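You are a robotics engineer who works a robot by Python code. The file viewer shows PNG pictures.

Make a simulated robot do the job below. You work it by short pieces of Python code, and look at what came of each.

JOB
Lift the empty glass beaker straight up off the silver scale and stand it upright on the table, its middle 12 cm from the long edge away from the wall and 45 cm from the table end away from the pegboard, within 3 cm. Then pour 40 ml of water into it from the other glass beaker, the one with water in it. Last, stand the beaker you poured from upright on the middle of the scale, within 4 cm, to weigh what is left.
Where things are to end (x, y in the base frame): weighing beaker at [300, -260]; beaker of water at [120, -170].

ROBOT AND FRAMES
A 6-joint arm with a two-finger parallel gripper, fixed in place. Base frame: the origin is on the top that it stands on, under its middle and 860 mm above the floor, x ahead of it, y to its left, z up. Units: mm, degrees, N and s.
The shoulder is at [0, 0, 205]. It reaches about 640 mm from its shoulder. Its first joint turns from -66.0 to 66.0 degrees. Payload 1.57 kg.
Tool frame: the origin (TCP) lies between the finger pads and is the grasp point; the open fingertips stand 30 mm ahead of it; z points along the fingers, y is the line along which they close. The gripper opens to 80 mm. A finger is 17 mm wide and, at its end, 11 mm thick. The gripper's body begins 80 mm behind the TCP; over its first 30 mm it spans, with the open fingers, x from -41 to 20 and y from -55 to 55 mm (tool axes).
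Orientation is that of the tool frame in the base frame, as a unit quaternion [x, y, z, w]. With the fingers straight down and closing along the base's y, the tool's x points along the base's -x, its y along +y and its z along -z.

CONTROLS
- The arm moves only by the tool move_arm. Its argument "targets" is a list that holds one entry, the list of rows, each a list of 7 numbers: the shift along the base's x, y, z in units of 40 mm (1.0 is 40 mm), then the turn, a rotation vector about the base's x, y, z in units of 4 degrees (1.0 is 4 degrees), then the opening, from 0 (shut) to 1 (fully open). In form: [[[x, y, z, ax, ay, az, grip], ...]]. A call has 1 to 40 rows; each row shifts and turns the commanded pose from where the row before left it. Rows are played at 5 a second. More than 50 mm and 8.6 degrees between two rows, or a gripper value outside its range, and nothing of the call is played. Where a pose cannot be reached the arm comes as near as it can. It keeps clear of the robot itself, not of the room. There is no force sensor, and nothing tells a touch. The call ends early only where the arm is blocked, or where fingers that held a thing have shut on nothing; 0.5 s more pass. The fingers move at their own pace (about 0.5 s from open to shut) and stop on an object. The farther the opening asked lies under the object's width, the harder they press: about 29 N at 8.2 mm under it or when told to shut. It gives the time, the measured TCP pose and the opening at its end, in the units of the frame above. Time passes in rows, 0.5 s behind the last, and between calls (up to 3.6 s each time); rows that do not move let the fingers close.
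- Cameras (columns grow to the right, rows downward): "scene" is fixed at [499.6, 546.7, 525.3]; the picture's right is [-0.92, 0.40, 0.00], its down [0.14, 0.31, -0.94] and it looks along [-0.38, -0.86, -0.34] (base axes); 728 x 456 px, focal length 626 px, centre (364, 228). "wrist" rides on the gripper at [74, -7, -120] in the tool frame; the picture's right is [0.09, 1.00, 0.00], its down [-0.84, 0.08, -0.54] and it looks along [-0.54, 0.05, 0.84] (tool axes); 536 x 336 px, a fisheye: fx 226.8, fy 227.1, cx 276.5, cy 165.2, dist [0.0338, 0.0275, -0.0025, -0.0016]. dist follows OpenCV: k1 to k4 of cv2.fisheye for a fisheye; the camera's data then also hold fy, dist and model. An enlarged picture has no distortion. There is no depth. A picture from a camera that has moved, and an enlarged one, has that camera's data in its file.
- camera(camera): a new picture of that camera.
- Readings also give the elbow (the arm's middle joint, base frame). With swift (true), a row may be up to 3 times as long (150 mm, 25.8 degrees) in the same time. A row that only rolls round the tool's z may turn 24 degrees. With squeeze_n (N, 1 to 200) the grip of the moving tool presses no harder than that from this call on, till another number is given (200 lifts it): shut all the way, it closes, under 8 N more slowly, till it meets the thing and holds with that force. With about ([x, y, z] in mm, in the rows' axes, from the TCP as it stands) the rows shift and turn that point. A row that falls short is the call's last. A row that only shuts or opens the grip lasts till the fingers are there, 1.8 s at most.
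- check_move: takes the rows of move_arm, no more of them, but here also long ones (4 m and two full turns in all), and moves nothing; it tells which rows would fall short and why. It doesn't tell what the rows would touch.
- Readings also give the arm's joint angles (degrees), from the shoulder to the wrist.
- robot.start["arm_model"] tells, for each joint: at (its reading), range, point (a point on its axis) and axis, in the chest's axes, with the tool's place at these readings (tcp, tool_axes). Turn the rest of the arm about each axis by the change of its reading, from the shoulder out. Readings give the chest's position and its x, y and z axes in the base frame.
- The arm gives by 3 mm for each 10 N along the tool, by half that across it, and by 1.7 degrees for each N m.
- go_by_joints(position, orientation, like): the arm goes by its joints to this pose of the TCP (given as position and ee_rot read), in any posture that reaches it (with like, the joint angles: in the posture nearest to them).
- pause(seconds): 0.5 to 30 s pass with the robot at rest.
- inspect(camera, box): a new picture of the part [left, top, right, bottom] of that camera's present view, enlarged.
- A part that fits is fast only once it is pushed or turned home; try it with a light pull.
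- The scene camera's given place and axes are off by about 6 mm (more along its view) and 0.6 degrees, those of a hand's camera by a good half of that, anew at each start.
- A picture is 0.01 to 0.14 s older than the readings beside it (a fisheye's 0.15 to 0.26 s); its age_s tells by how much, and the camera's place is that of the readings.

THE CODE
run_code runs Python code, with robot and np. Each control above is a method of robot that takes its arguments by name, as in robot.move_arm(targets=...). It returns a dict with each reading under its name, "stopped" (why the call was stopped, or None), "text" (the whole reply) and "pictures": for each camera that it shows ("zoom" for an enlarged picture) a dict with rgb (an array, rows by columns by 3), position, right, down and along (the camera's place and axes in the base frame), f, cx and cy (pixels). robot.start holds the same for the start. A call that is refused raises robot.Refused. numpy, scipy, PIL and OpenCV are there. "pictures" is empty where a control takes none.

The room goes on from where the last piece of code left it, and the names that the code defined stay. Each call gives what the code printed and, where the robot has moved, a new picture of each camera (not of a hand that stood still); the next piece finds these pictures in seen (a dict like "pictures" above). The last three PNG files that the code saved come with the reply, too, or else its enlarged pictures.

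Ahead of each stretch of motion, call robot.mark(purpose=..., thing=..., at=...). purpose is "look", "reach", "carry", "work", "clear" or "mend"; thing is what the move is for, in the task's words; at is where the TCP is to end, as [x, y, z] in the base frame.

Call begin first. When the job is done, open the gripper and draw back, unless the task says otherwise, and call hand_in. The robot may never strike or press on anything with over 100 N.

Request:
begin()

```text
The code runs in /workdir/runs/start0.
t: 0.0
position: [185.7, 44.3, 268.9]
ee_rot: [-0.001, 1.0, 0.0, 0.0]
opening: 80.0
joint angles: [-25.5, -6.3, 0.0, 88.4, 0.0, 97.9, 25.5]
elbow: [1.1, -0.1, 434.8]
chest position: [0.1, 1.1, 204.6]
chest axes: [[1.0, 0.0, 0.0], [0.0, 1.0, 0.0], [0.0, 0.0, 1.0]]
at 0 s; pictures: scene, wrist
```

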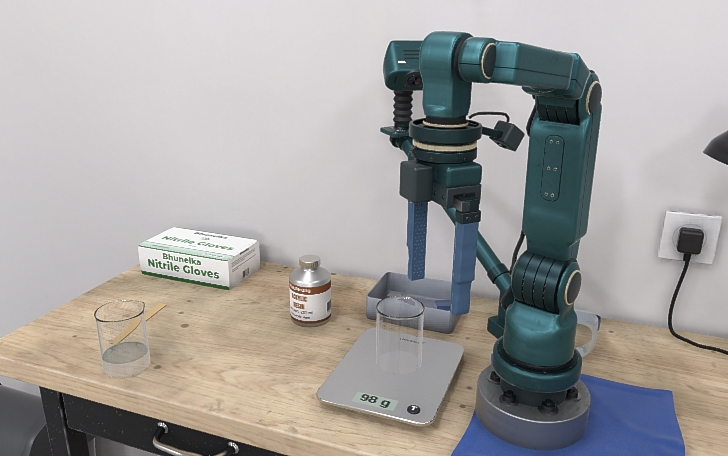

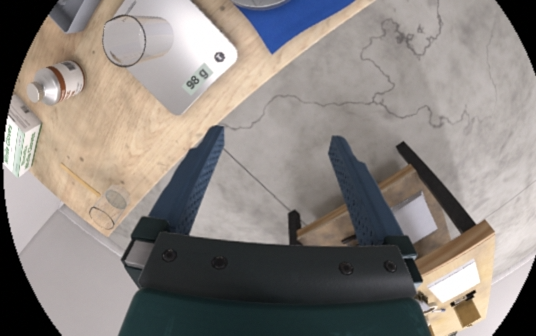

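```python
s=robot.start
for k,v in s.items():
    if k!='pictures': print(k,v)
for k,v in s['pictures'].items():
    print(k,{a:b for a,b in v.items() if a!='rgb'})
from PIL import Image
z1=robot.inspect(camera='scene',box=[70,280,190,390])
z2=robot.inspect(camera='scene',box=[305,280,475,440])
print(z1['text']); 
print({a:b for a,b in z1['pictures']['zoom'].items() if a!='rgb'}, z1['pictures']['zoom']['rgb'].shape)
```

```text
stopped None
text t: 0.0
position: [185.7, 44.3, 268.9]
ee_rot: [-0.001, 1.0, 0.0, 0.0]
opening: 80.0
joint angles: [-25.5, -6.3, 0.0, 88.4, 0.0, 97.9, 25.5]
elbow: [1.1, -0.1, 434.8]
chest position: [0.1, 1.1, 204.6]
chest axes: [[1.0, 0.0, 0.0], [0.0, 1.0, 0.0], [0.0, 0.0, 1.0]]
t 0.0
position [185.7, 44.3, 268.9]
ee_rot [-0.001, 1.0, 0.0, 0.0]
opening 80.0
joint angles [-25.5, -6.3, 0.0, 88.4, 0.0, 97.9, 25.5]
elbow [1.1, -0.1, 434.8]
chest position [0.1, 1.1, 204.6]
chest axes [[1.0, 0.0, 0.0], [0.0, 1.0, 0.0], [0.0, 0.0, 1.0]]
arm_model {'at': [-25.48, -6.28, 0.0, 88.4, -0.01, 97.85, 25.49], 'range': [[-64.0, 64.0], [-84.0, 118.0], [0.0, 0.0], [2.0, 147.0], [-164.0, 164.0], [-115.0, 115.0], [-172.0, 172.0]], 'point': [[0.0, 0.0, -105.0], [0.0, 0.0, 0.0], [-6.7, -3.2, 67.6], [-1.3, -0.6, 228.0], [51.0, 24.3, 259.7], [185.9, 43.8, 277.8], [185.9, 43.8, 218.8]], 'axis': [[0.0, 0.0, -1.0], [-0.4302, 0.9027, 0.0], [0.0, 0.0, 0.0], [-0.4302, 0.9027, 0.0], [0.8942, 0.4262, 0.1371], [-0.4302, 0.9027, -0.0001], [0.0005, 0.0001, -1.0]], 'slides': [False, False, False, False, False, False, False], 'tcp': [186.0, 43.8, 63.8], 'tool_axes': [[-1.0, 0.0002, -0.0005], [0.0002, 1.0, 0.0001], [0.0005, 0.0001, -1.0]]}
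scene {'position': array([499.6, 546.7, 525.3]), 'right': array([-0.9157,  0.402 ,  0.    ]), 'down': array([ 0.1368,  0.3116, -0.9403]), 'along': array([-0.378 , -0.861 , -0.3403]), 'f': 626.4, 'cx': 364.0, 'cy': 228.0, 'age_s': 0.047}
wrist {'position': array([112.8,  35.9, 389.6]), 'right': array([-9.340e-02,  9.957e-01,  7.000e-04]), 'down': array([0.8367, 0.0782, 0.5421]), 'along': array([ 0.5397,  0.0512, -0.8403]), 'f': 226.8, 'cx': 276.5, 'cy': 165.2, 'fy': 227.1, 'dist': array([ 0.0338,  0.0275, -0.0025, -0.0016]), 'model': 'fisheye', 'age_s': 0.182}
4.15 times; it has an f, cx and cy of its own
{'position': array([499.6, 546.7, 525.3]), 'right': array([-0.9157,  0.402 ,  0.    ]), 'down': array([ 0.1368,  0.3116, -0.9403]), 'along': array([-0.378 , -0.861 , -0.3403]), 'f': 2596.8, 'cx': 1334.0, 'cy': -215.6, 'age_s': 0.047} (456, 728, 3)
at 0 s; pictures: 002_zoom.png, 003_zoom.png
```

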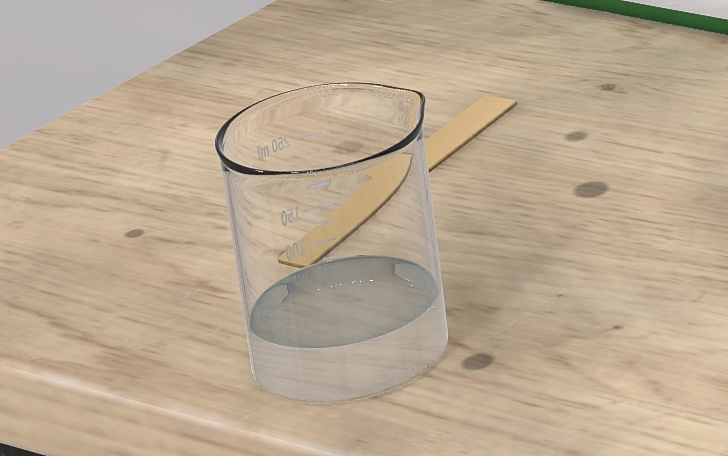

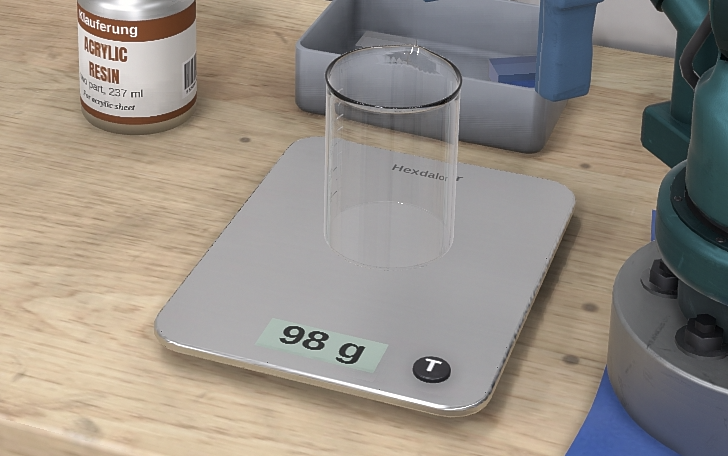

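```python
import cv2
from scipy.spatial.transform import Rotation as Rot
from scipy.optimize import least_squares
def ray(c,u,v):
    if c.get('model')=='fisheye':
        K=np.array([[c['f'],0,c['cx']],[0,c['fy'],c['cy']],[0,0,1]])
        p=cv2.fisheye.undistortPoints(np.array([[[u,v]]],float),K,np.array(c['dist'],float))[0,0]
        x,y=p
    else:
        x=(u-c['cx'])/c['f']; y=(v-c['cy'])/c['f']
    d=np.array(c['right'])*x+np.array(c['down'])*y+np.array(c['along'])
    return np.array(c['position'],float),d/np.linalg.norm(d)
def onz(c,u,v,z=0):
    o,d=ray(c,u,v); return o+d*(z-o[2])/d[2]
def proj(c,P):
    P=np.atleast_2d(np.array(P,float))-c['position']
    x=P@c['right'];y=P@c['down'];z=P@c['along']
    if c.get('model')=='fisheye':
        r=np.hypot(x,y);th=np.arctan2(r,z);k=c['dist']
        td=th*(1+k[0]*th**2+k[1]*th**4+k[2]*th**6+k[3]*th**8)
        return np.c_[c['cx']+c['f']*td*x/r,c['cy']+c['fy']*td*y/r]
    return np.c_[c['cx']+c['f']*x/z,c['cy']+c['f']*y/z]
def tri(*obs):
    A=np.zeros((3,3));b=np.zeros(3);R=[]
    for c,u,v in obs:
        o,d=ray(c,u,v);M=np.eye(3)-np.outer(d,d);A+=M;b+=M@o;R.append((o,M))
    p=np.linalg.solve(A,b)
    return p,[np.linalg.norm(M@(p-o)) for o,M in R]
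def zoom(cam,box):
    r=robot.inspect(camera=cam,box=box); return r['pictures']['zoom']
S0=s['pictures']['scene'];W0=s['pictures']['wrist']
Z1=z1['pictures']['zoom'];Z2=z2['pictures']['zoom']
Z3=zoom('scene',[350,290,450,380])
Z4=zoom('wrist',[85,0,205,85])
Z5=zoom('wrist',[70,170,150,240])
for Z in (Z3,Z4,Z5): print({a:b for a,b in Z.items() if a!='rgb'},Z['rgb'].shape)
```

```text
{'position': array([499.6, 546.7, 525.3]), 'right': array([-0.9157,  0.402 ,  0.    ]), 'down': array([ 0.1368,  0.3116, -0.9403]), 'along': array([-0.378 , -0.861 , -0.3403]), 'f': 3173.9, 'cx': 181.6, 'cy': -314.1, 'age_s': 0.047} (456, 728, 3)
{'position': array([112.8,  35.9, 389.6]), 'right': array([-9.340e-02,  9.957e-01,  7.000e-04]), 'down': array([0.8367, 0.0782, 0.5421]), 'along': array([ 0.5397,  0.0512, -0.8403]), 'f': 550.5, 'cx': 721.8, 'cy': 682.8, 'age_s': 0.182} (536, 536, 3)
{'position': array([112.8,  35.9, 389.6]), 'right': array([-9.340e-02,  9.957e-01,  7.000e-04]), 'down': array([0.8367, 0.0782, 0.5421]), 'along': array([ 0.5397,  0.0512, -0.8403]), 'f': 845.8, 'cx': 1055.5, 'cy': 67.2, 'age_s': 0.182} (536, 536, 3)
at 0 s; pictures: 004_zoom.png, 005_zoom.png, 006_zoom.png
```

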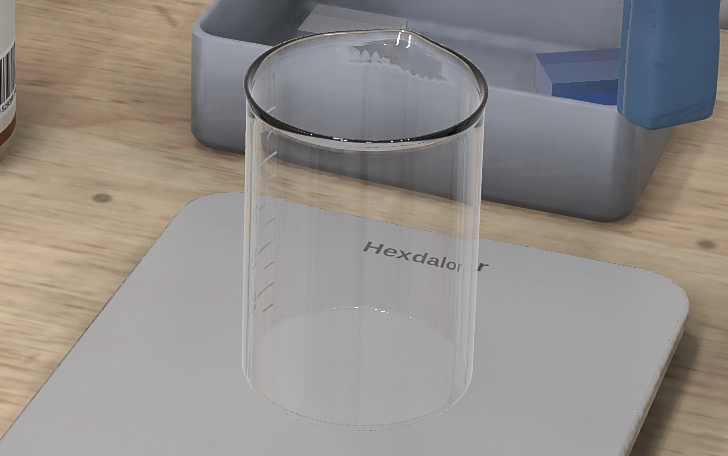

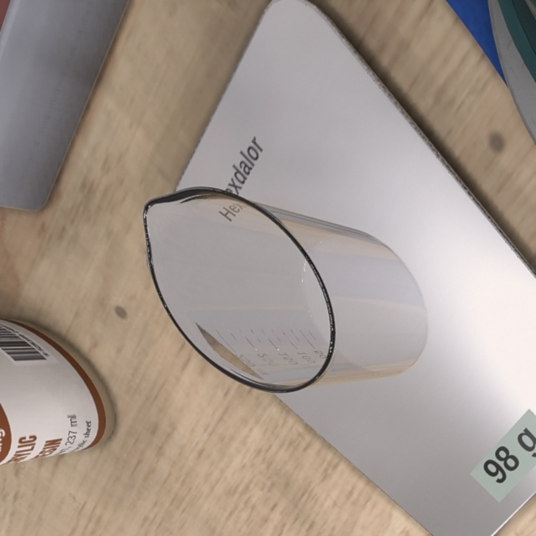

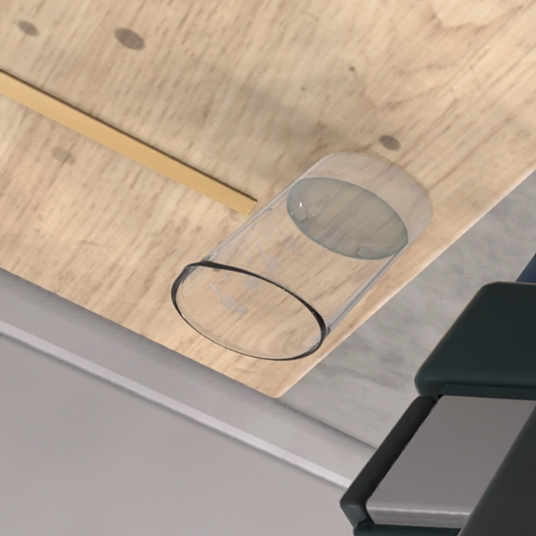

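```python
np.set_printoptions(precision=1,suppress=True,linewidth=150)
pairs=[((Z1,477,361),(Z5,389,142)),((Z1,591,189),(Z5,129,38)),((Z1,576,135),(Z5,27,28)),((Z3,102,198),(Z4,121,312)),((Z3,706,244),(Z4,497,142)),((Z3,408,31),(Z4,146,203))]
for a,b in pairs:
    print(onz(*a),onz(*b),tri(a,b))
def fitcirc(obs,x0,fixz=None):
    def res(p):
        out=[]
        for c,pts in obs:
            for u,v in pts:
                q=onz(c,u,v,p[2] if fixz is None else fixz)
                out.append(np.hypot(q[0]-p[0],q[1]-p[1])-p[3])
        return out
    r=least_squares(res,x0);return r.x,np.std(r.fun)
rimE_s=[(247,90),(258,113),(290,130),(330,139),(370,141),(420,137),(460,125),(484,103),(480,72),(300,37),(265,57)]
rimE_w=[(240,198),(280,226),(310,265),(330,310),(331,355),(313,381),(280,390),(240,382),(200,353),(170,315),(153,275)]
print('E',fitcirc([(Z3,rimE_s),(Z4,rimE_w)],[120,-170,100,33]))
rimW_s=[(218,145),(228,164),(260,173),(300,173),(340,167),(380,155),(410,137),(350,84),(300,88),(260,101),(230,122)]
rimW_w=[(174,295),(185,318),(215,343),(250,357),(285,358),(315,348),(325,328),(310,303),(275,282),(240,269)]
print('W',fitcirc([(Z1,rimW_s),(Z5,rimW_w)],[450,-300,100,33]))
print('Wbot',fitcirc([(Z1,[(256,382),(275,397),(310,403),(350,400),(400,387),(435,366),(447,345)])],[450,-300,0,33],fixz=0))
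print('Wbot w',fitcirc([(Z5,[(325,157),(350,152),(380,157),(410,175),(428,195),(432,215)])],[450,-300,0,33],fixz=0))
```

```text
[ 456.1 -337.7    0. ] [ 450.5 -321.1    0. ] (array([ 454.6, -325.8,    1.6]), [np.float64(5.1351041521059955), np.float64(5.135104152105996)])
[ 397.4 -454.1    0. ] [ 390.6 -436.4    0. ] (array([ 396.2, -445.1,   -0.9]), [np.float64(5.308479664653933), np.float64(5.308479664653775)])
[ 395.9 -505.9    0. ] [ 389.2 -487.2    0. ] (array([ 394.8, -497. ,   -1.2]), [np.float64(5.272843388552356), np.float64(5.2728433885523796)])
[ 144.1 -329.6    0. ] [ 138.  -315.6    0. ] (array([ 141.8, -323.3,   -1.5]), [np.float64(5.873352690626847), np.float64(5.873352690626806)])
[ -25.3 -221.8    0. ] [ 43.5 -86.7   0. ] (array([ 71.4, -60.2, 105.5]), [np.float64(11.31099168848136), np.float64(11.310991688481392)])
[  -9.  -401.1    0. ] [  85.6 -278.     0. ] (array([  96.7, -194.1,  110.5]), [np.float64(5.398369545481769), np.float64(5.398369545481759)])
E (array([ 125.9, -161.9,  116.1,   33.8]), np.float64(4.434385256753857))
W (array([ 490.9, -345.1,   98.5,   35.4]), np.float64(6.801297137657493))
Wbot (array([ 10522.8, 318285.5,     -0. , 318784. ]), np.float64(9.683704318318028))
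Wbot w (array([-227191.3,  195672.9,      -0. ,  300416.2]), np.float64(9.347103212378427))
at 0 s; pictures: none, as the robot has not moved
```

```python
Z6=zoom('scene',[460,340,610,456])
Z7=zoom('scene',[380,225,500,325])
Z8=zoom('wrist',[190,90,370,200])
for Z in (Z6,Z7,Z8): print({a:b for a,b in Z.items() if a in('f','cx','cy')},Z['rgb'].shape)
```

```text
{'f': 2462.5, 'cx': -308.2, 'cy': -440.3} (456, 728, 3)
{'f': 2856.5, 'cx': 17.4, 'cy': 13.7} (456, 728, 3)
{'f': 622.2, 'cx': 256.3, 'cy': 329.5} (536, 536, 3)
at 0 s; pictures: 007_zoom.png, 008_zoom.png, 009_zoom.png
```

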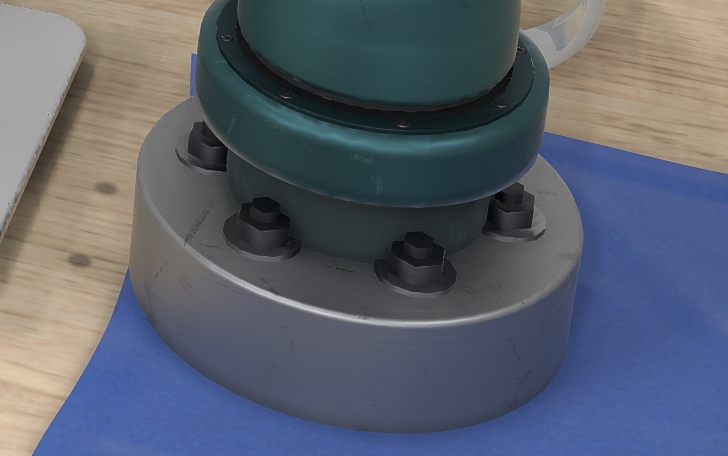

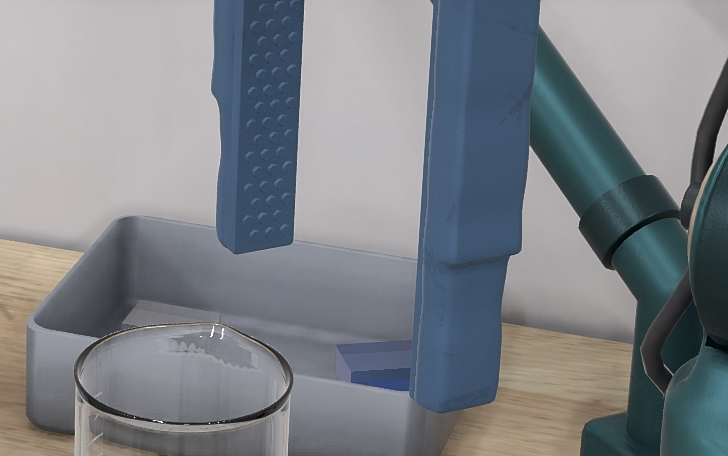

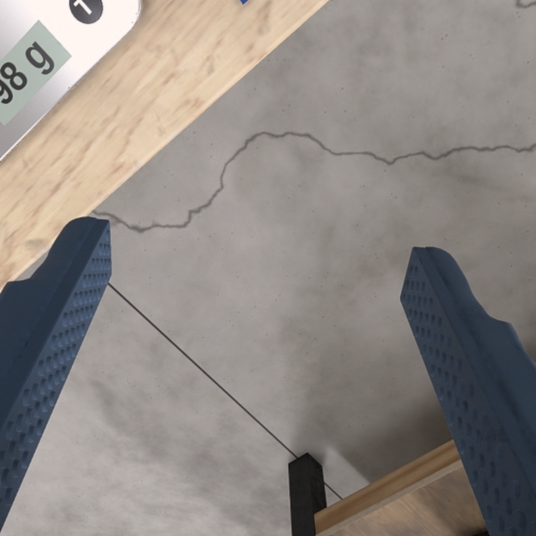

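```python
P0=np.array(s['position']);R0=Rot.from_quat(s['ee_rot'])
def tp(p,P=P0,R=R0): return P+R.apply(p)
for p in ([-8.5,-40,30],[8.5,-40,30],[-8.5,-51,30],[-8.5,40,30],[8.5,40,30],[-8.5,51,30],[8.5,51,30]):
    print(p,proj(Z7,tp(p)),proj(Z8,tp(p)))
basepts=[(133,290),(150,325),(190,367),(250,402),(320,425),(390,433),(460,428),(520,407),(555,378)]
for z in (0,1,2):
    Q=np.array([onz(Z6,u,v,z)[:2] for u,v in basepts])
    r=least_squares(lambda p:np.linalg.norm(Q-p[:2],axis=1)-p[2],[0,0,70]);print(z,r.x,r.fun)
```

```text
[-8.5, -40, 30] [[276.  259.6]] [[112.1 270.6]]
[8.5, -40, 30] [[338.3 247.6]] [[109.9 211.9]]
[-8.5, -51, 30] [[254. 242.]] [[ 71.2 267.3]]
[-8.5, 40, 30] [[456.1 403.7]] [[402. 294.]]
[8.5, 40, 30] [[523.5 388.8]] [[416.1 238. ]]
[-8.5, 51, 30] [[484.1 426.1]] [[440.8 297.1]]
[8.5, 51, 30] [[552.2 410.8]] [[457.  241.5]]
0 [  7.5 -14.5  73. ] [-0.1 -0.2  0.2  0.2  0.2 -0.3 -0.3 -0.1  0.3]
1 [  8.5 -13.4  72.9] [-0.1 -0.2  0.2  0.2  0.2 -0.3 -0.3 -0.1  0.3]
2 [  9.4 -12.3  72.8] [-0.1 -0.2  0.2  0.2  0.2 -0.3 -0.3 -0.1  0.3]
at 0 s; pictures: none, as the robot has not moved
```

```python
def corr(c,d):
    # d: 3 transl (cam axes, mm), 3 rot (cam axes, deg)
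    M=np.c_[c['right'],c['down'],c['along']]
    U,_,Vt=np.linalg.svd(M);M=U@Vt
    M2=M@Rot.from_rotvec(np.radians(d[3:6])).as_matrix()
    o=dict(c);o['position']=np.array(c['position'])+M@d[:3];o['right'],o['down'],o['along']=M2.T
    return o
known_s=[(Z7,tp([-8.5,-40,30]),(233,254)),(Z7,tp([8.5,-40,30]),(295,243)),(Z7,tp([-8.5,40,30]),(411,395)),(Z7,tp([-8.5,51,30]),(436,416)),(Z7,tp([8.5,51,30]),(501,402))]
known_w=[(Z8,tp([-8.5,-40,30]),(111,279)),(Z8,tp([8.5,-40,30]),(109,220)),(Z8,tp([-8.5,40,30]),(400,300)),(Z8,tp([8.5,40,30]),(414,246))]
tablepairs=[pairs[0],pairs[1],pairs[2],pairs[3],((Z6,105,188),(Z4,497,142))]
freepairs=[pairs[5],((Z2,432,366),(Z8,85,3))]
def resid(x,detail=False):
    ds,dw=x[:6],x[6:12];out=[]
    out+=list(ds/np.array([4,4,7,.45,.45,.45]));out+=list(dw/np.array([2,2,3,.25,.25,.25]))
    for c,P,uv in known_s: out+=list((proj(corr(c,ds),P)[0]-uv)/c['f']*np.linalg.norm(P-c['position'])/0.8)
    for c,P,uv in known_w: out+=list((proj(corr(c,dw),P)[0]-uv)/c['f']*np.linalg.norm(P-c['position'])/0.7)
    for a,b in tablepairs:
        p,e=tri((corr(a[0],ds),*a[1:]),(corr(b[0],dw),*b[1:]))
        out+=[e[0]*2/1.0,p[2]/1.0]
    for a,b in freepairs:
        p,e=tri((corr(a[0],ds),*a[1:]),(corr(b[0],dw),*b[1:]))
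        out+=[e[0]*2/1.5]
    c=corr(Z6,ds)
    out+=[(np.linalg.norm(onz(c,u,v,1)[:2])-x[12])/0.7 for u,v in basepts]
    for i,(cs,ps,cw,pw) in enumerate([(Z3,rimE_s,Z4,rimE_w),(Z1,rimW_s,Z5,rimW_w)]):
        p=x[13+4*i:17+4*i]
        for c,pts in ((corr(cs,ds),ps),(corr(cw,dw),pw)):
            out+=[(np.linalg.norm(onz(c,u,v,p[2])[:2]-p[:2])-p[3])/1.2 for u,v in pts]
    return np.array(out)
x0=np.r_[np.zeros(12),72,125,-165,112,33,490,-345,92,34]
r=least_squares(resid,x0)
np.set_printoptions(precision=2)
print(r.x,r.cost);print(r.fun)
DS,DW=r.x[:6],r.x[6:12]
```

```text
[   1.01   -2.04  -10.87   -0.26    0.66   -0.25    0.72   -2.02   -1.47   -0.08   -0.13    0.09   72.96  118.44 -161.72  111.84   34.3   488.95
 -344.28   94.78   34.87] 16.73659509520937
[ 0.25 -0.51 -1.55 -0.58  1.46 -0.56  0.36 -1.01 -0.49 -0.32 -0.51  0.36  0.18 -0.66 -0.03 -0.86 -0.7  -0.23 -0.13  0.05  0.37 -0.18  0.44 -0.45
  0.27  0.04 -0.16  0.15 -0.28 -0.31  0.04  0.5   0.07 -0.31  0.25 -0.02  0.46 -0.32  0.1   0.2   0.12  0.34  0.13  0.    0.48  0.29  0.03 -0.95
 -0.8  -0.14  0.95 -0.32  0.99  0.78  0.01 -0.78 -0.49  0.26  0.37  0.4   0.58 -1.13 -0.07 -0.14 -0.51  0.03  0.38  0.03 -0.51  0.21  0.   -0.02
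 -0.06 -0.5   0.64  0.26 -0.54 -0.73 -0.22 -0.26 -1.    0.6   0.46 -0.69 -0.9  -0.43  1.25  1.61 -1.04 -1.31  0.53  1.41  0.16  0.72]
at 0 s; pictures: none, as the robot has not moved
```

```python
Z9=zoom('scene',[360,20,620,200])
Z10=zoom('scene',[420,200,640,380])
Z11=zoom('wrist',[30,0,330,130])
```

```text
at 0 s; pictures: 010_zoom.png, 011_zoom.png, 012_zoom.png
```

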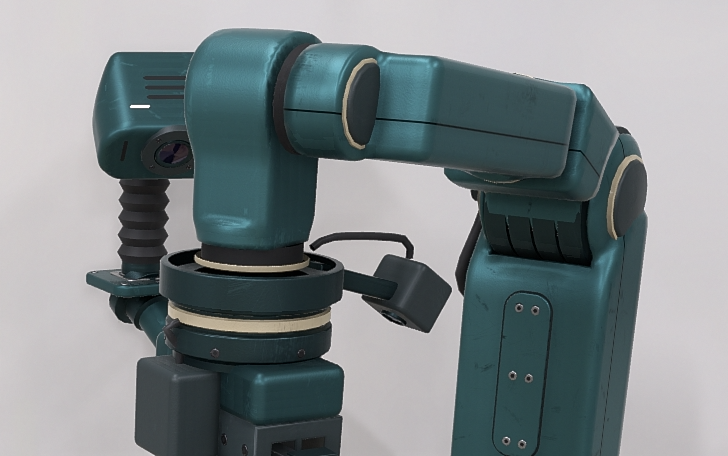

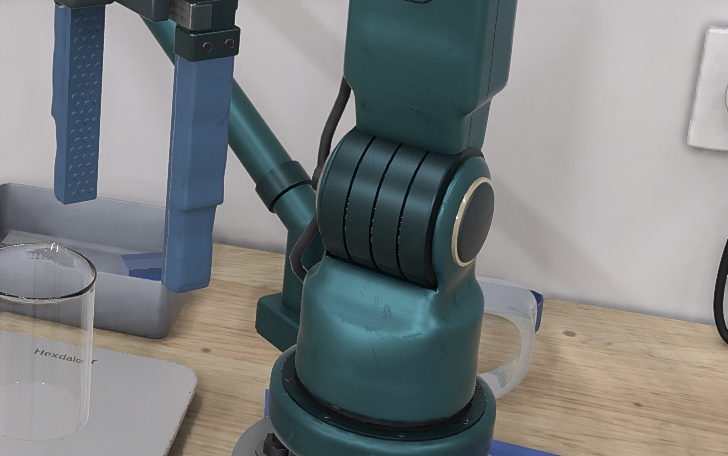

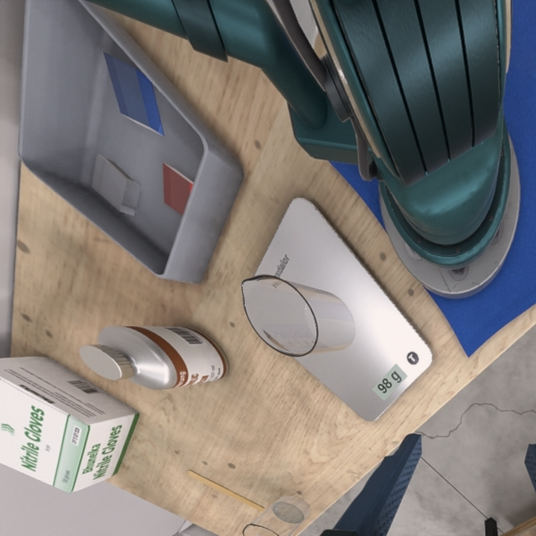

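```python
cs=lambda c:corr(c,DS); cw=lambda c:corr(c,DW)
print({a:b for a,b in Z11.items() if a!='rgb'})
print('collar',tri((cs(Z10),284,186),(cw(Z11),203,22)))
print('foot',tri((cs(Z10),258,300),(cw(Z11),297,140)))
print('knee',tri((cs(Z10),312,230),(cw(Z11),272,50)))
for nm,(u,v) in dict(plate=(398,133),head=(403,65),bend=(408,148)).items():
    o,d=ray(cs(S0),u,v)
    print(nm,[o+d*(y-o[1])/d[1] for y in (-200,-250,-300,-350)])
print('bottle cap',tri((cs(S0),310,259),(cw(Z11),101,362)))
for nm,a,b in (('c1',(157,322),(368,421)),('c2',(470,410),(432,362)),('c3',(573,192),(301,198))):
    print(nm,tri((cs(Z2),*a),(cw(Z11),*b)))
print('T',tri((cs(Z2),432,366),(cw(Z8),85,3)))
for uv in [(148,338),(484,414),(581,184),(298,133)]: print('scale corner',onz(cs(Z2),*uv,17))
for uv in [(0,340),(140,264),(0,358),(300,449)]: print('edge',onz(cs(S0),*uv,0))
print('corner',onz(cw(Z5),276,397))
for uv in [(279,261),(305,266),(484,97),(517,101)]: print('stick',onz(cs(Z1),*uv,2))
for uv in [(141,274),(229,290),(259,268)]: print('box',onz(cs(S0),*uv,0))
print('spoutW',tri((cs(Z1),422,94),(cw(Z5),192,265)),onz(cs(Z1),422,94,95),onz(cw(Z5),192,265,95))
print('spoutE',tri((cs(Z3),408,31),(cw(Z4),146,203)))
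Z12=zoom('scene',[85,292,165,342]);Z13=zoom('scene',[85,332,165,382])
```

```text
{'position': array([112.8,  35.9, 389.6]), 'right': array([-0.09,  1.  ,  0.  ]), 'down': array([0.84, 0.08, 0.54]), 'along': array([ 0.54,  0.05, -0.84]), 'f': 220.7, 'cx': 473.1, 'cy': 473.1, 'age_s': 0.182}
collar (array([ -16.77, -120.24,  157.97]), [np.float64(1.7383879525487473), np.float64(1.7383879525487795)])
foot (array([  -8.56, -121.44,   85.61]), [np.float64(0.021686082711886316), np.float64(0.02168608271191959)])
knee (array([-21.05, -96.48, 139.75]), [np.float64(1.3723388606474711), np.float64(1.372338860647499)])
plate [array([ 109.7 , -200.  ,  357.78]), array([  83.72, -250.  ,  346.32]), array([  57.73, -300.  ,  334.87]), array([  31.75, -350.  ,  323.41])]
head [array([ 104.99, -200.  ,  448.21]), array([  78.7 , -250.  ,  442.74]), array([  52.4 , -300.  ,  437.27]), array([  26.11, -350.  ,  431.8 ])]
bend [array([  93.4 , -200.  ,  335.45]), array([  66.34, -250.  ,  322.52]), array([  39.28, -300.  ,  309.59]), array([  12.21, -350.  ,  296.66])]
bottle cap (array([ 178.57, -380.66,  111.57]), [np.float64(0.09646079101711344), np.float64(0.09646079101707593)])
c1 (array([ 257.81, -132.57,   21.85]), [np.float64(0.5284168803032838), np.float64(0.5284168803032847)])
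c2 (array([153.38, -19.65,  19.87]), [np.float64(3.1399779070636735), np.float64(3.139977907063616)])
c3 (array([   2.85, -165.87,   15.08]), [np.float64(1.5069328095233243), np.float64(1.506932809523338)])
T (array([152.22, -50.8 ,  20.84]), [np.float64(0.25353120328248413), np.float64(0.2535312032824989)])
scale corner [ 264.11 -129.37   17.  ]
scale corner [145.09 -15.21  17.  ]
scale corner [  -5.02 -167.47   17.  ]
scale corner [ 115.51 -282.35   17.  ]
edge [ 673.04 -508.53    0.  ]
edge [ 431.06 -744.92    0.  ]
edge [ 668.36 -446.86    0.  ]
edge [308.52 -60.07   0.  ]
corner [ 700.93 -484.75    0.  ]
stick [ 509.95 -423.84    2.  ]
stick [ 500.93 -415.82    2.  ]
stick [ 418.42 -537.2     2.  ]
stick [ 405.62 -527.48    2.  ]
box [ 434.51 -690.85    0.  ]
box [ 287.35 -546.51    0.  ]
box [ 206.36 -625.98    0.  ]
spoutW (array([ 453.58, -356.76,   94.89]), [np.float64(0.05292823370503453), np.float64(0.05292823370501363)]) [ 453.58 -356.41   95.  ] [ 453.52 -356.69   95.  ]
spoutE (array([  90.58, -187.93,  111.64]), [np.float64(0.09134563414594592), np.float64(0.09134563414605792)])
at 0 s; pictures: 013_zoom.png, 014_zoom.png
```

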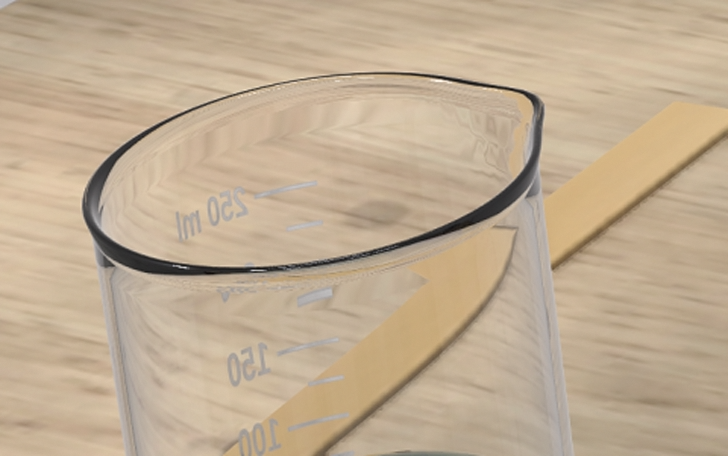

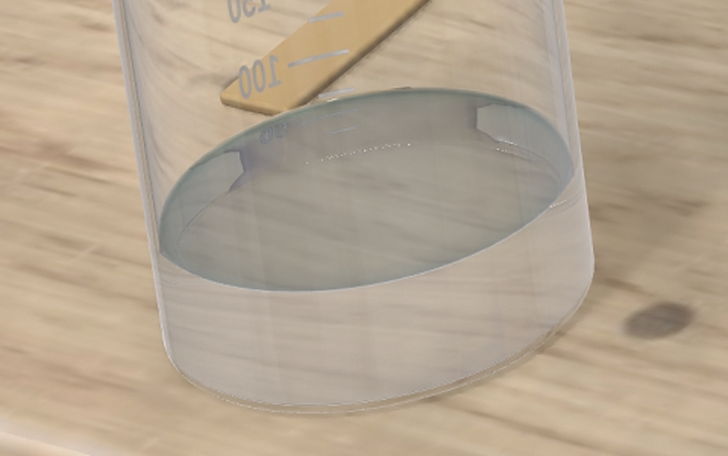

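```python
def circ(c,r,z,n=180):
    a=np.linspace(0,2*np.pi,n);return np.c_[c[0]+r*np.cos(a),c[1]+r*np.sin(a),np.full(n,z)]
def linedist(c,u,v,ctr):
    o,d=ray(c,u,v);n=np.array([-d[1],d[0]]);n/=np.linalg.norm(n);return n@(o[:2]-ctr)
W=np.array([488.95,-344.28]);E=np.array([118.44,-161.72])
print('W walls scene',[linedist(cs(Z13),u,v,W) for u,v in [(112,0),(163,340),(563,0),(595,265)]],[linedist(cs(Z12),u,v,W) for u,v in [(82,210),(100,290),(561,350)]])
print('W walls wrist',[linedist(cw(Z5),u,v,W) for u,v in [(250,219),(300,178),(360,299),(420,238)]])
print('E walls scene',[linedist(cs(Z3),u,v,E) for u,v in [(245,160),(242,360),(482,170),(473,370),(244,88),(488,92)]])
print('E walls wrist',[linedist(cw(Z4),u,v,E) for u,v in [(300,210),(360,232),(340,385),(385,378)]])
watpts=[(163,252),(200,276),(250,289),(300,291),(360,286),(420,273),(480,251),(530,223),(565,188),(572,160),(550,124),(500,99),(440,89),(380,91),(300,106),(240,133),(190,172),(166,210)]
for z in (20,22,23,24,25,26):
    Q=np.array([onz(cs(Z13),u,v,z)[:2] for u,v in watpts])
    r=least_squares(lambda p:np.linalg.norm(Q-p[:2],axis=1)-p[2],[489,-344,32]);print(z,r.x,r.fun.std())
rim2=[(88,208),(103,243),(150,265),(220,271),(300,265),(380,250),(450,226),(500,198),(400,74),(340,77),(260,89),(180,118),(120,158)]
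for z in (92,94,95,96):
    Q=np.array([onz(cs(Z12),u,v,z)[:2] for u,v in rim2])
    r=least_squares(lambda p:np.linalg.norm(Q-p[:2],axis=1)-p[2],[489,-344,32]);print(z,r.x,r.fun.std(),onz(cs(Z12),537,97,z))
bot=[(180,378),(215,402),(270,413),(330,412),(400,402),(470,381),(530,353),(575,318)]
for z in (0,1):
    Q=np.array([onz(cs(Z13),u,v,z)[:2] for u,v in bot])
    r=least_squares(lambda p:np.linalg.norm(Q-p[:2],axis=1)-p[2],[489,-344,32]);print(z,r.x,r.fun.std())
c0=onz(cw(Z5),276,397);e1=onz(cw(Z8),328,0);e2=onz(cw(Z5),0,268)
u=(e1-c0)/np.linalg.norm(e1-c0);n=(e2-c0)/np.linalg.norm(e2-c0);print(c0,e1,e2,u,n,c0+450*u+120*np.array([-u[1],u[0],0]))
```

```text
W walls scene [np.float64(34.45953095401173), np.float64(34.82670527192077), np.float64(-33.51780853788944), np.float64(-33.28425480249647)] [np.float64(35.29297064984992), np.float64(34.512293514983746), np.float64(-33.481836900942405)]
W walls wrist [np.float64(-33.379090308222764), np.float64(-32.45529608194178), np.float64(33.70264840839838), np.float64(36.014709935910204)]
E walls scene [np.float64(33.84938736429478), np.float64(33.739523304264544), np.float64(-34.388230267076246), np.float64(-34.44160167772472), np.float64(34.482537245418726), np.float64(-35.072332868824496)]
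E walls wrist [np.float64(-35.13665027375223), np.float64(-32.79720907804084), np.float64(34.99267311077988), np.float64(34.93661997915909)]
20 [ 489.44 -351.06   32.26] 0.5812071812040832
22 [ 489.5  -347.51   32.13] 0.5789320122756595
23 [ 489.52 -345.73   32.07] 0.5777944278114577
24 [ 489.55 -343.96   32.  ] 0.5766568433472384
25 [ 489.57 -342.18   31.94] 0.5755192588830222
26 [ 489.6  -340.41   31.88] 0.57438167441885
92 [ 489.26 -350.19   34.28] 0.5750945547461264 [ 453.2  -362.96   92.  ]
94 [ 489.32 -346.07   34.12] 0.5724740172338939 [ 453.42 -358.77   94.  ]
95 [ 489.35 -344.     34.04] 0.571163748477814 [ 453.54 -356.68   95.  ]
96 [ 489.39 -341.94   33.97] 0.5698534797217034 [ 453.65 -354.59   96.  ]
0 [ 489.64 -350.01   35.58] 0.32836479288540654
1 [ 489.66 -348.31   35.51] 0.32774630261191917
[ 700.93 -484.75    0.  ] [140.61  79.03   0.  ] [ 578.4  -608.78    0.  ] [-0.7   0.71 -0.  ] [-0.7  -0.71 -0.  ] [ 298.6  -250.16    0.  ]
at 0 s; pictures: none, as the robot has not moved
```

```python
am=s['arm_model'];IDX=[0,1,3,4,5,6]
AT=np.array(am['at'])[IDX];RNG=np.array(am['range'])[IDX];PT=np.array(am['point'])[IDX]+[0,0,205];AX=np.array(am['axis'])[IDX];AX/=np.linalg.norm(AX,axis=1)[:,None]
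TCP0=np.array(am['tcp'])+[0,0,205];TR0=Rot.from_matrix(np.array(am['tool_axes']).T)
def fk(q,pts=False):
    R=np.eye(3);t=np.zeros(3);L=[]
    for i in range(6):
        L.append(R@PT[i]+t)
        Ri=Rot.from_rotvec(AX[i]*np.radians(q[i]-AT[i])).as_matrix()
        t=t+R@(PT[i]-Ri@PT[i]);R=R@Ri
    if pts: return np.array(L)
    return R@TCP0+t,Rot.from_matrix(R)*TR0
def ik(P,R,q0,bounded=True):
    def f(q):
        p,r=fk(q);return np.r_[p-P,(r*R.inv()).as_rotvec()*200]
    r=least_squares(f,np.clip(q0,RNG[:,0]+.01,RNG[:,1]-.01) if bounded else q0,bounds=(RNG[:,0],RNG[:,1]) if bounded else (-np.inf,np.inf),max_nfev=80)
    return r.x,np.linalg.norm(r.fun)
def ikall(P,R):
    out=[]
    az=-np.degrees(np.arctan2(P[1],P[0]))
    for j4 in(-130,-45,45,130):
        for j5 in(-50,50):
            for j6 in (-100,100):
                q,e=ik(P,R,[az,40,70,j4,j5,j6])
                if e<0.5 and not any(np.abs(q-o).max()<2 for o in out): out.append(q)
    return out
def ori(az,pitch,roll=0):
    # camera side (tool +x) beneath for roll=0
    return Rot.from_euler('z',az,degrees=True)*Rot.from_euler('y',90+pitch,degrees=True)*Rot.from_euler('z',roll,degrees=True)
np.set_printoptions(precision=1)
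W=np.array([489.5,-344.3]);E=np.array([118.2,-161.7]);T=np.array([300.,-257.]);SC=np.array([121.,-166.])
for az in(0,-45,-90,-137): print('E',az,ikall(np.r_[E,90],ori(az,90)),'T',ikall(np.r_[T,73],ori(az,90)))
for az in(-40,-50,-55):
  for p in(15,22,28):
    R=ori(az,p);print('W',az,p,ikall(np.r_[W,58]-R.apply([0,0,8]),R))
```

```text
E 0 [array([ 42.2,   5.8, 130.8,  -0. ,  43.4, -42.2])] T [array([ 34.7,  55.5,  49.4,  -0. ,  75.1, -34.7])]
E -45 [array([ 42.2,   5.8, 130.8,  -0. ,  43.4,   2.8])] T [array([34.7, 55.5, 49.4, -0. , 75.1, 10.3])]
E -90 [array([ 42.2,   5.8, 130.8,  -0. ,  43.4,  47.8])] T [array([34.7, 55.5, 49.4, -0. , 75.1, 55.3])]
E -137 [array([ 42.2,   5.8, 130.8,  -0. ,  43.4,  94.8])] T [array([ 34.7,  55.5,  49.4,  -0. ,  75.1, 102.3])]
W -40 15 [array([ 27.3,  78.2,  48.2,  31.2, -24.3, -25.6])]
W -40 22 [array([ 30.5,  75.8,  39.9,  69. ,  -9.5, -65.1])]
W -40 28 [array([  37.7,   75.2,   39.4,  149.1,   -4. , -148. ])]
W -50 15 [array([  32.1,   79.5,   56.5, -148.3,   34.4,  157.8]), array([ 25. ,  81.9,  34.3,  69.2, -25.9, -60.3])]
W -50 22 [array([  31.9,   76.4,   56.4, -138.3,   25.7,  148.2]), array([ 28.5,  79.5,  30.6,  99.1, -20.1, -91.3])]
W -50 28 [array([  30.9,   75.3,   54.1, -120.1,   19.5,  130.8]), array([  31.7,   79.9,   25.7,  129.2,  -21. , -122.3])]
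W -55 15 [array([  28.7,   82. ,   52.3, -134.6,   36.8,  148.2]), array([ 24.2,  85.9,  24.3,  85. , -29.8, -75.5])]
W -55 22 [array([  28.3,   79. ,   52.2, -122.4,   29.5,  136.8]), array([ 27.1,  83.9,  21.1, 108.9, -27.3, -99.9])]
W -55 28 [array([  27.2,   78.5,   48.2, -102.4,   25. ,  117.5]), array([  29.8,   87.2,   10.1,  134. ,  -31.5, -126.2])]
at 0 s; pictures: none, as the robot has not moved
```

```python
SP=np.degrees(np.arctan2(-356.7-W[1],453.5-W[0]));print('spout az',SP)
def Rz(a): return Rot.from_euler('z',a,degrees=True)
def Ry(a): return Rot.from_euler('y',a,degrees=True)
LIP=np.array([38.5,0,95.])
def grasp_rel(az,p,roll,zg,short):
    R=ori(az,p,roll);P=np.r_[W,zg]-R.apply([0,0,short])
    B=Rz(SP);return P,R,B.inv().apply(P-np.r_[W,0]),B.inv()*R
def pourpose(gP,gR,saz,th,lip):
    B=Rz(saz)*Ry(th);o=lip-B.apply(LIP);return o+B.apply(gP),B*gR
for az in(-60,-65,-71):
  for p in(20,26,32,38):
    P,R,gP,gR=grasp_rel(az,p,0,58,8)
    q,e=ik(P,R,[27,78,48,-100,25,117]);print(az,p,q,round(e,1))
for roll in (0,180):
    P,R,gP,gR=grasp_rel(-63,26,roll,58,8)
    for saz in(-120,-140,-160,-180,-200,-220):
        Pp,Rp=pourpose(gP,gR,saz,78,np.r_[T,112]-Rz(saz).apply([12,0,0]))
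        print(roll,saz,Pp,'wrist',Pp-Rp.apply([0,0,214]),ikall(Pp,Rp))
for az in(-80,-100,-120,-140,-160):
    R=ori(az,26);print('S',az,ikall(np.r_[SC,75]-R.apply([0,0,8]),R))
```

```text
spout az -160.99401580396324
-60 20 [  24.9   84.4   43.3 -110.4   35.1  127.9] 0.0
-60 26 [ 23.9  84.6  37.1 -91.1  32.  109. ] 0.0
-60 32 [ 22.6  87.5  24.8 -66.   33.9  83.5] 4.3
-60 38 [ 22.8  85.3  23.8 -53.3  35.4  71.5] 12.9
-65 20 [ 21.5  93.6  24.1 -91.7  39.7 110. ] 3.8
-65 26 [ 21.4  90.5  24.6 -79.9  38.2  99.3] 6.8
-65 32 [ 21.4  87.8  24.6 -67.9  37.7  88.4] 12.1
-65 38 [ 21.7  85.6  23.9 -56.5  38.5  77.9] 19.6
-71 20 [ 20.   93.4  24.2 -89.4  44.3 110.8] 16.1
-71 26 [ 20.   90.6  24.6 -79.4  42.7 102.1] 18.3
-71 32 [ 20.2  88.1  24.5 -69.1  42.   93.1] 22.6
-71 38 [ 20.6  85.9  23.9 -59.   42.1  84.1] 28.7
0 -120 [ 320.1 -207.9  141.7] wrist [ 106.5 -197.   135.1] [array([ 55.3,  49.9, 136.5, -52.7, -95.6,  70.7])]
0 -140 [ 335.7 -217.8  141.7] wrist [ 138.7 -134.4  135.1] [array([  32.2,   50.7,  138.6,   -9.4, -100.9,   74.2]), array([  54.4,   51.4,  129.8,  148.5,   92.8, -104.9])]
0 -160 [ 347.  -232.3  141.7] wrist [190.4 -86.6 135.1] [array([ 14.7,  51.5, 125.7,  28.3, -89.3,  74.4])]
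0 -180 [ 352.6 -249.9  141.7] wrist [255.2 -59.4 135.1] [array([  19.6,   52.7,  122.9, -136.6,   88.6, -107.3]), array([  8.2,  54.4, 103.6,  56.2, -79.2,  57.6])]
0 -200 [ 351.8 -268.3  141.7] wrist [325.5 -56.  135.1] [array([  12. ,   60.2,  100.7, -108.7,   85.5, -122.4]), array([  8.2,  62.5,  75.2,  77.4, -81.1,  34.7])]
0 -220 [ 344.8 -285.3  141.7] wrist [392.7 -76.9 135.1] [array([  11.1,   75.5,   63.6,  -89.8,   92.6, -145.2]), array([ 11. ,  79.6,  32.3,  89.1, -92.5,   7.6])]
180 -120 [ 320.1 -207.9  141.7] wrist [ 106.5 -197.   135.1] [array([  55.3,   49.9,  136.5,  -52.7,  -95.6, -109.3])]
180 -140 [ 335.7 -217.8  141.7] wrist [ 138.7 -134.4  135.1] [array([  32.2,   50.7,  138.6,   -9.4, -100.9, -105.8]), array([ 54.4,  51.4, 129.8, 148.5,  92.8,  75.1])]
180 -160 [ 347.  -232.3  141.7] wrist [190.4 -86.6 135.1] [array([  14.7,   51.5,  125.7,   28.3,  -89.3, -105.6])]
180 -180 [ 352.6 -249.9  141.7] wrist [255.2 -59.4 135.1] [array([   8.2,   54.4,  103.6,   56.2,  -79.2, -122.4]), array([  19.6,   52.7,  122.9, -136.6,   88.6,   72.7])]
180 -200 [ 351.8 -268.3  141.7] wrist [325.5 -56.  135.1] [array([   8.2,   62.5,   75.2,   77.4,  -81.1, -145.3]), array([  12. ,   60.2,  100.7, -108.7,   85.6,   57.6])]
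180 -220 [ 344.8 -285.3  141.7] wrist [392.7 -76.9 135.1] [array([ 11.1,  75.5,  63.7, -89.8,  92.6,  34.8]), array([  11. ,   79.3,   33. ,   89.1,  -92.4, -172. ])]
S -80 []
S -100 [array([ -6.6,  39.2, 137.4, 108.1, -65. ,  -3.7])]
S -120 [array([  3.9,  41.7, 119.7, 122.5, -73.2, -17.4])]
S -140 [array([  1.2,  45.7, 119.5, -37.7,  75.5, 170. ]), array([ 13.6,  47.2, 102.4, 133.3, -83.8, -24.2])]
S -160 [array([ 11.2,  52.7,  99.7, -27.8,  88.1, 166.1]), array([ 23.2,  53.9,  85.3, 141.8, -95.5, -26.7])]
at 0 s; pictures: none, as the robot has not moved
```

```python
Z14=zoom('scene',[370,110,520,300])
Z15=zoom('wrist',[40,0,240,30])
print({a:b for a,b in Z15.items() if a in('f','cx','cy')})
```

```text
{'f': 273.0, 'cx': 585.3, 'cy': 585.3}
at 0 s; pictures: 015_zoom.png, 016_zoom.png
```

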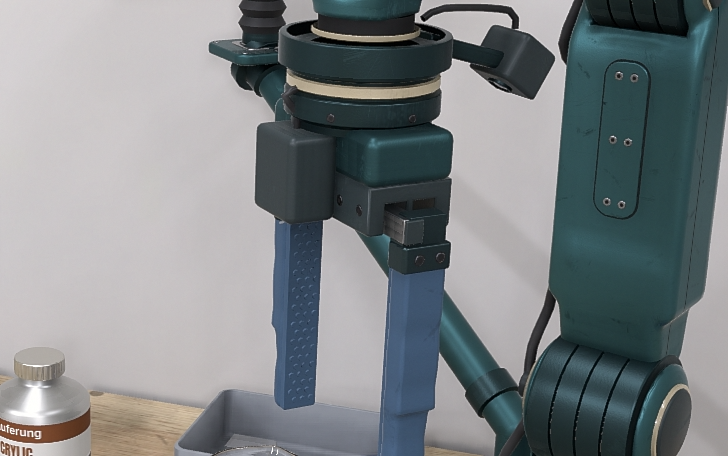

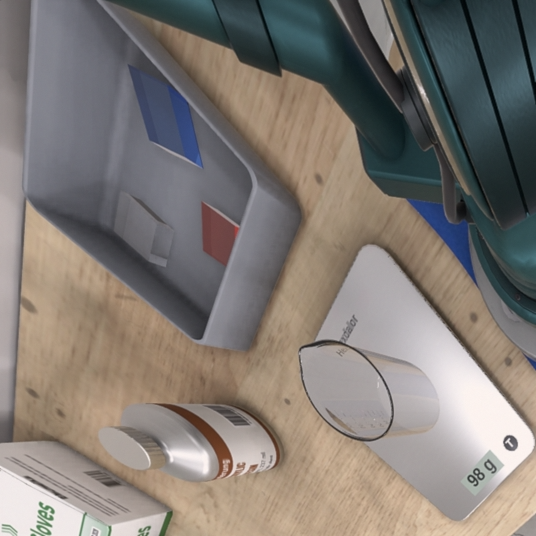

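```python
def plane(c,a,b):
    o,d1=ray(c,*a);_,d2=ray(c,*b);n=np.cross(d1,d2);n/=np.linalg.norm(n);return o,n
o1,n1=plane(cs(Z14),(270,82),(486,385))
o2,n2=plane(cw(Z15),(112,2),(230,45))
if n2[0]<0:n2=-n2
for uv in [(486,385),(378,235),(270,82),(257,50)]:
    o,d=ray(cs(Z14),*uv);t=(n2@(o2-o)-15)/(n2@d);print(o+t*d)
for uv in [(415,292)]:
    o,d=ray(cs(Z9),*uv);p=o+d*(37-o[1])/d[1];print('cam body ctr (tool)',R0.inv().apply(p-P0))
print('mm/px',660/Z9['f'])
```

```text
[ -30.8 -142.4  151. ]
[ -16.5 -253.   217.3]
[   1.7 -377.6  296.6]
[  11.2 -380.9  319.7]
cam body ctr (tool) [  82.5   -7.1 -130.9]
mm/px 0.41590522402167746
at 0 s; pictures: none, as the robot has not moved
```

```python
from scipy.spatial.transform import Slerp
CMD=[P0.copy(),R0]
def rows_of(poses,grip,start=None):
    P,R=start or CMD;rows=[]
    for i,(p,r) in enumerate(poses):
        g=grip[i] if np.ndim(grip) else grip
        rows.append([*map(float,(p-P)/40),*map(float,np.degrees((r*R.inv()).as_rotvec())/4),float(g)]);P,R=p,r
    return rows
def play(poses,grip,**kw):
    r=robot.move_arm(targets=[rows_of(poses,grip)],**kw)
    CMD[0],CMD[1]=np.array(poses[-1][0]),poses[-1][1]
    print(r['text'])
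    print('stopped',r['stopped'],'err',np.array(r['position'])-CMD[0],np.degrees((Rot.from_quat(r['ee_rot'])*CMD[1].inv()).as_rotvec()))
    return r
def ease(n): 
    t=np.arange(1,n+1)/n;return (1-np.cos(np.pi*t))/2
def bez(C,t):
    C=[np.array(c,float) for c in C]
    while len(C)>1: C=[a*(1-t)+b*t for a,b in zip(C,C[1:])]
    return C[0]
def sl(Ra,Rb,t): return Rot.from_rotvec((Rb*Ra.inv()).as_rotvec()*t)*Ra
def line(Pb,Rb,n,start=None):
    Pa,Ra=start or CMD;return [(Pa+(np.array(Pb)-Pa)*t,sl(Ra,Rb,t)) for t in ease(n)]
def track(poses,q):
    Q=[]
    for p,r in poses:
        q,e=ik(p,r,q);Q.append(np.r_[q,e])
    return np.array(Q)
RE=ori(65,90)
poses=[(bez([P0,[190,-70,262],[E[0]+8,E[1]+8,225],[*E,160]],t),sl(R0,RE,t)) for t in ease(14)]
print(track(poses,AT))
print(robot.check_move(targets=[rows_of(poses,1)])['text'])
robot.mark(purpose='reach',thing='empty glass beaker',at=[*E,88])
r=play(poses,1)
```

```text
[[ -24.4   -6.5   88.7   -0.    97.8   23.5    0. ]
 [ -20.9   -7.1   89.6   -0.    97.5   17.5    0. ]
 [ -15.1   -8.    91.1   -0.    96.9    7.9    0. ]
 [  -7.6   -8.9   93.    -0.    95.9   -4.8    0. ]
 [   1.3   -9.5   95.4   -0.    94.1  -19.8    0. ]
 [  10.6   -9.6   98.1   -0.    91.6  -36.     0. ]
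 [  19.6   -9.2  101.    -0.    88.2  -52.1    0. ]
 [  27.3   -8.4  104.1   -0.    84.3  -67.1    0. ]
 [  33.4   -7.2  107.3   -0.    79.9  -80.     0. ]
 [  37.6   -6.   110.5   -0.    75.6  -90.4    0. ]
 [  40.2   -4.9  113.3   -0.    71.6  -98.1    0. ]
 [  41.5   -4.   115.7   -0.    68.3 -103.3    0. ]
 [  42.1   -3.4  117.2   -0.    66.2 -106.2    0. ]
 [  42.2   -3.2  117.8   -0.    65.5 -107.2    0. ]]
every row is in reach
t: 3.4
position: [117.7, -161.2, 159.7]
ee_rot: [-0.537, 0.844, 0.0, 0.002]
opening: 80.0
joint angles: [42.3, -3.3, 0.0, 117.8, 0.1, 65.4, -107.3]
elbow: [7.1, -7.5, 431.3]
joints allow a turn about the tool's z of: [280.0, -60.0]
chest position: [0.1, 1.1, 204.6]
chest axes: [[1.0, 0.0, 0.0], [0.0, 1.0, 0.0], [0.0, 0.0, 1.0]]
stopped None err [-0.5  0.5 -0.3] [ 0.1 -0.2 -0.1]
at 3 s; pictures: scene, wrist
```

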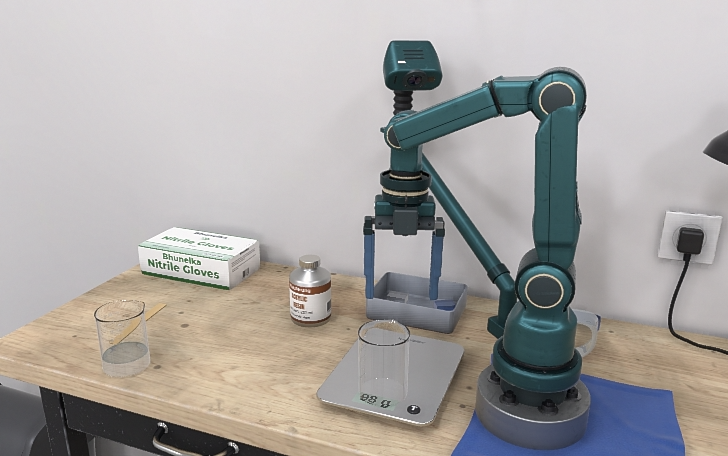

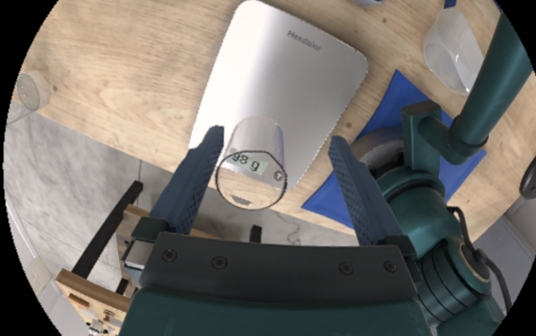

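```python
S1=seen['scene'];W1=seen['wrist']
Za=zoom('scene',[330,310,440,420])
Zb=zoom('wrist',[195,105,310,220])
Zc=zoom('scene',[340,230,470,330])
```

```text
at 3 s; pictures: 020_zoom.png, 021_zoom.png, 022_zoom.png
```

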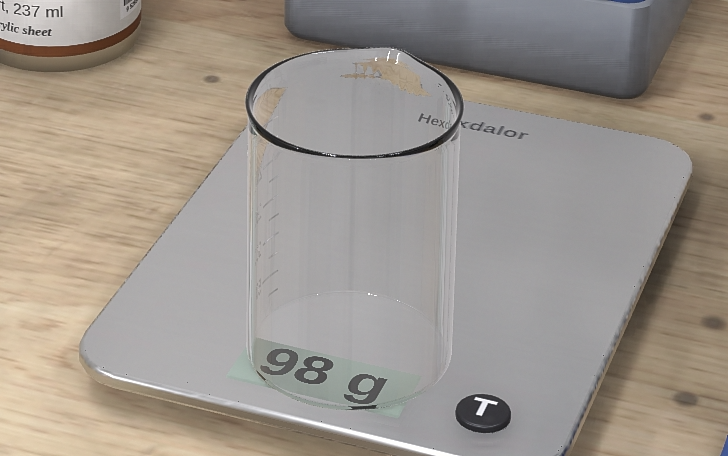

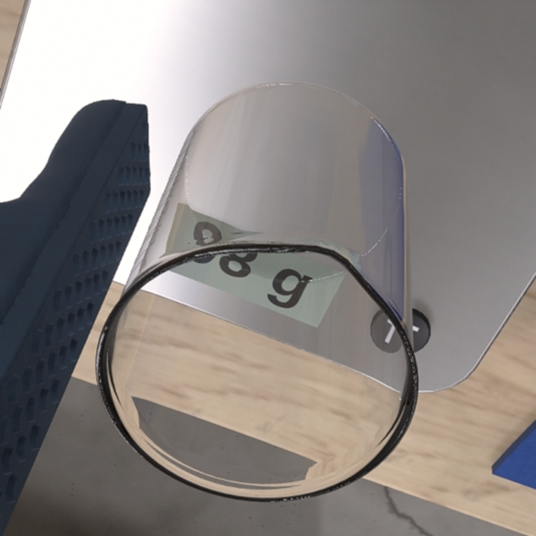

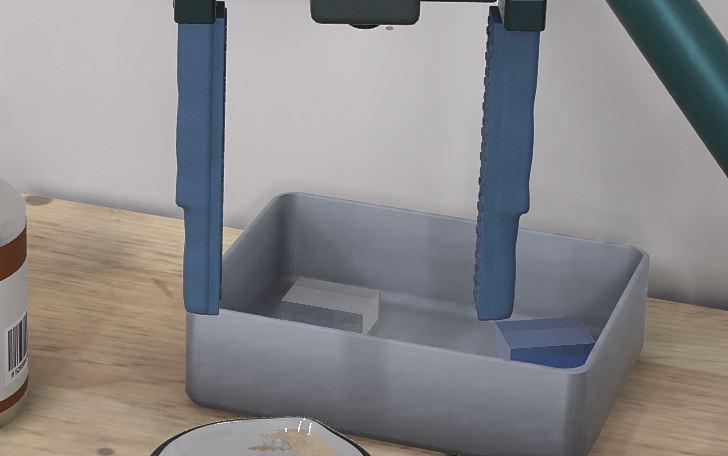

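```python
P1=np.array(r['position']);R1=Rot.from_quat(r['ee_rot'])
rimE_s2=[(249,103),(260,128),(290,147),(330,155),(370,156),(410,150),(445,134),(461,110),(450,80),(310,55),(272,72)]
rimE_w2=[(100,360),(108,410),(135,450),(180,481),(230,496),(280,498),(330,488),(375,462),(405,425),(416,380),(405,335),(230,247),(180,258),(140,280),(112,315)]
print(fitcirc([(cs(Za),rimE_s2),(cw(Zb),rimE_w2)],[165,-110,112,34]))
for c,pts in((cs(Za),rimE_s2),(cw(Zb),rimE_w2)):
    Q=np.array([onz(c,u,v,112)[:2] for u,v in pts]);q=least_squares(lambda p:np.linalg.norm(Q-p[:2],axis=1)-p[2],[165,-110,34]);print(q.x,q.fun.std())
for p in ([-8.5,-40,30],[-8.5,-51,30],[-8.5,40,30],[-8.5,51,30]): print(p,proj(cs(Zc),tp(p,P1,R1)))
print('T',tri((cs(Za),484,409),(cw(Zb),400,329)))
print('spout',tri((cs(Za),402,50),(cw(Zb),335,251)))
Zd=zoom('scene',[330,310,440,420]);print(np.abs(Zd['rgb'].astype(float)-Za['rgb']).mean())
Ze=zoom('scene',[70,280,190,390]);print(np.abs(Ze['rgb'].astype(float)-Z1['rgb']).mean())
Zf=zoom('wrist',[2,55,72,135])
```

```text
(array([ 168.2, -110.5,  104.7,   35.4]), np.float64(1.6604111261184333))
[176.4 -99.5  33.8] 0.6149877212572961
[ 163.3 -115.2   34.6] 0.33409862553532216
[-8.5, -40, 30] [[219.2 309.9]]
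[-8.5, -51, 30] [[184.  309.3]]
[-8.5, 40, 30] [[475.4 313.9]]
[-8.5, 51, 30] [[510.6 314.4]]
T (array([150.5, -54.3,  17.7]), [np.float64(0.18451136676999885), np.float64(0.1845113667700086)])
spout (array([ 138.6, -137.1,  103.6]), [np.float64(1.5647612261766652), np.float64(1.5647612261765713)])
0.798518732729259
2.7838546687230896
at 3 s; pictures: 023_zoom.png, 024_zoom.png, 025_zoom.png
```

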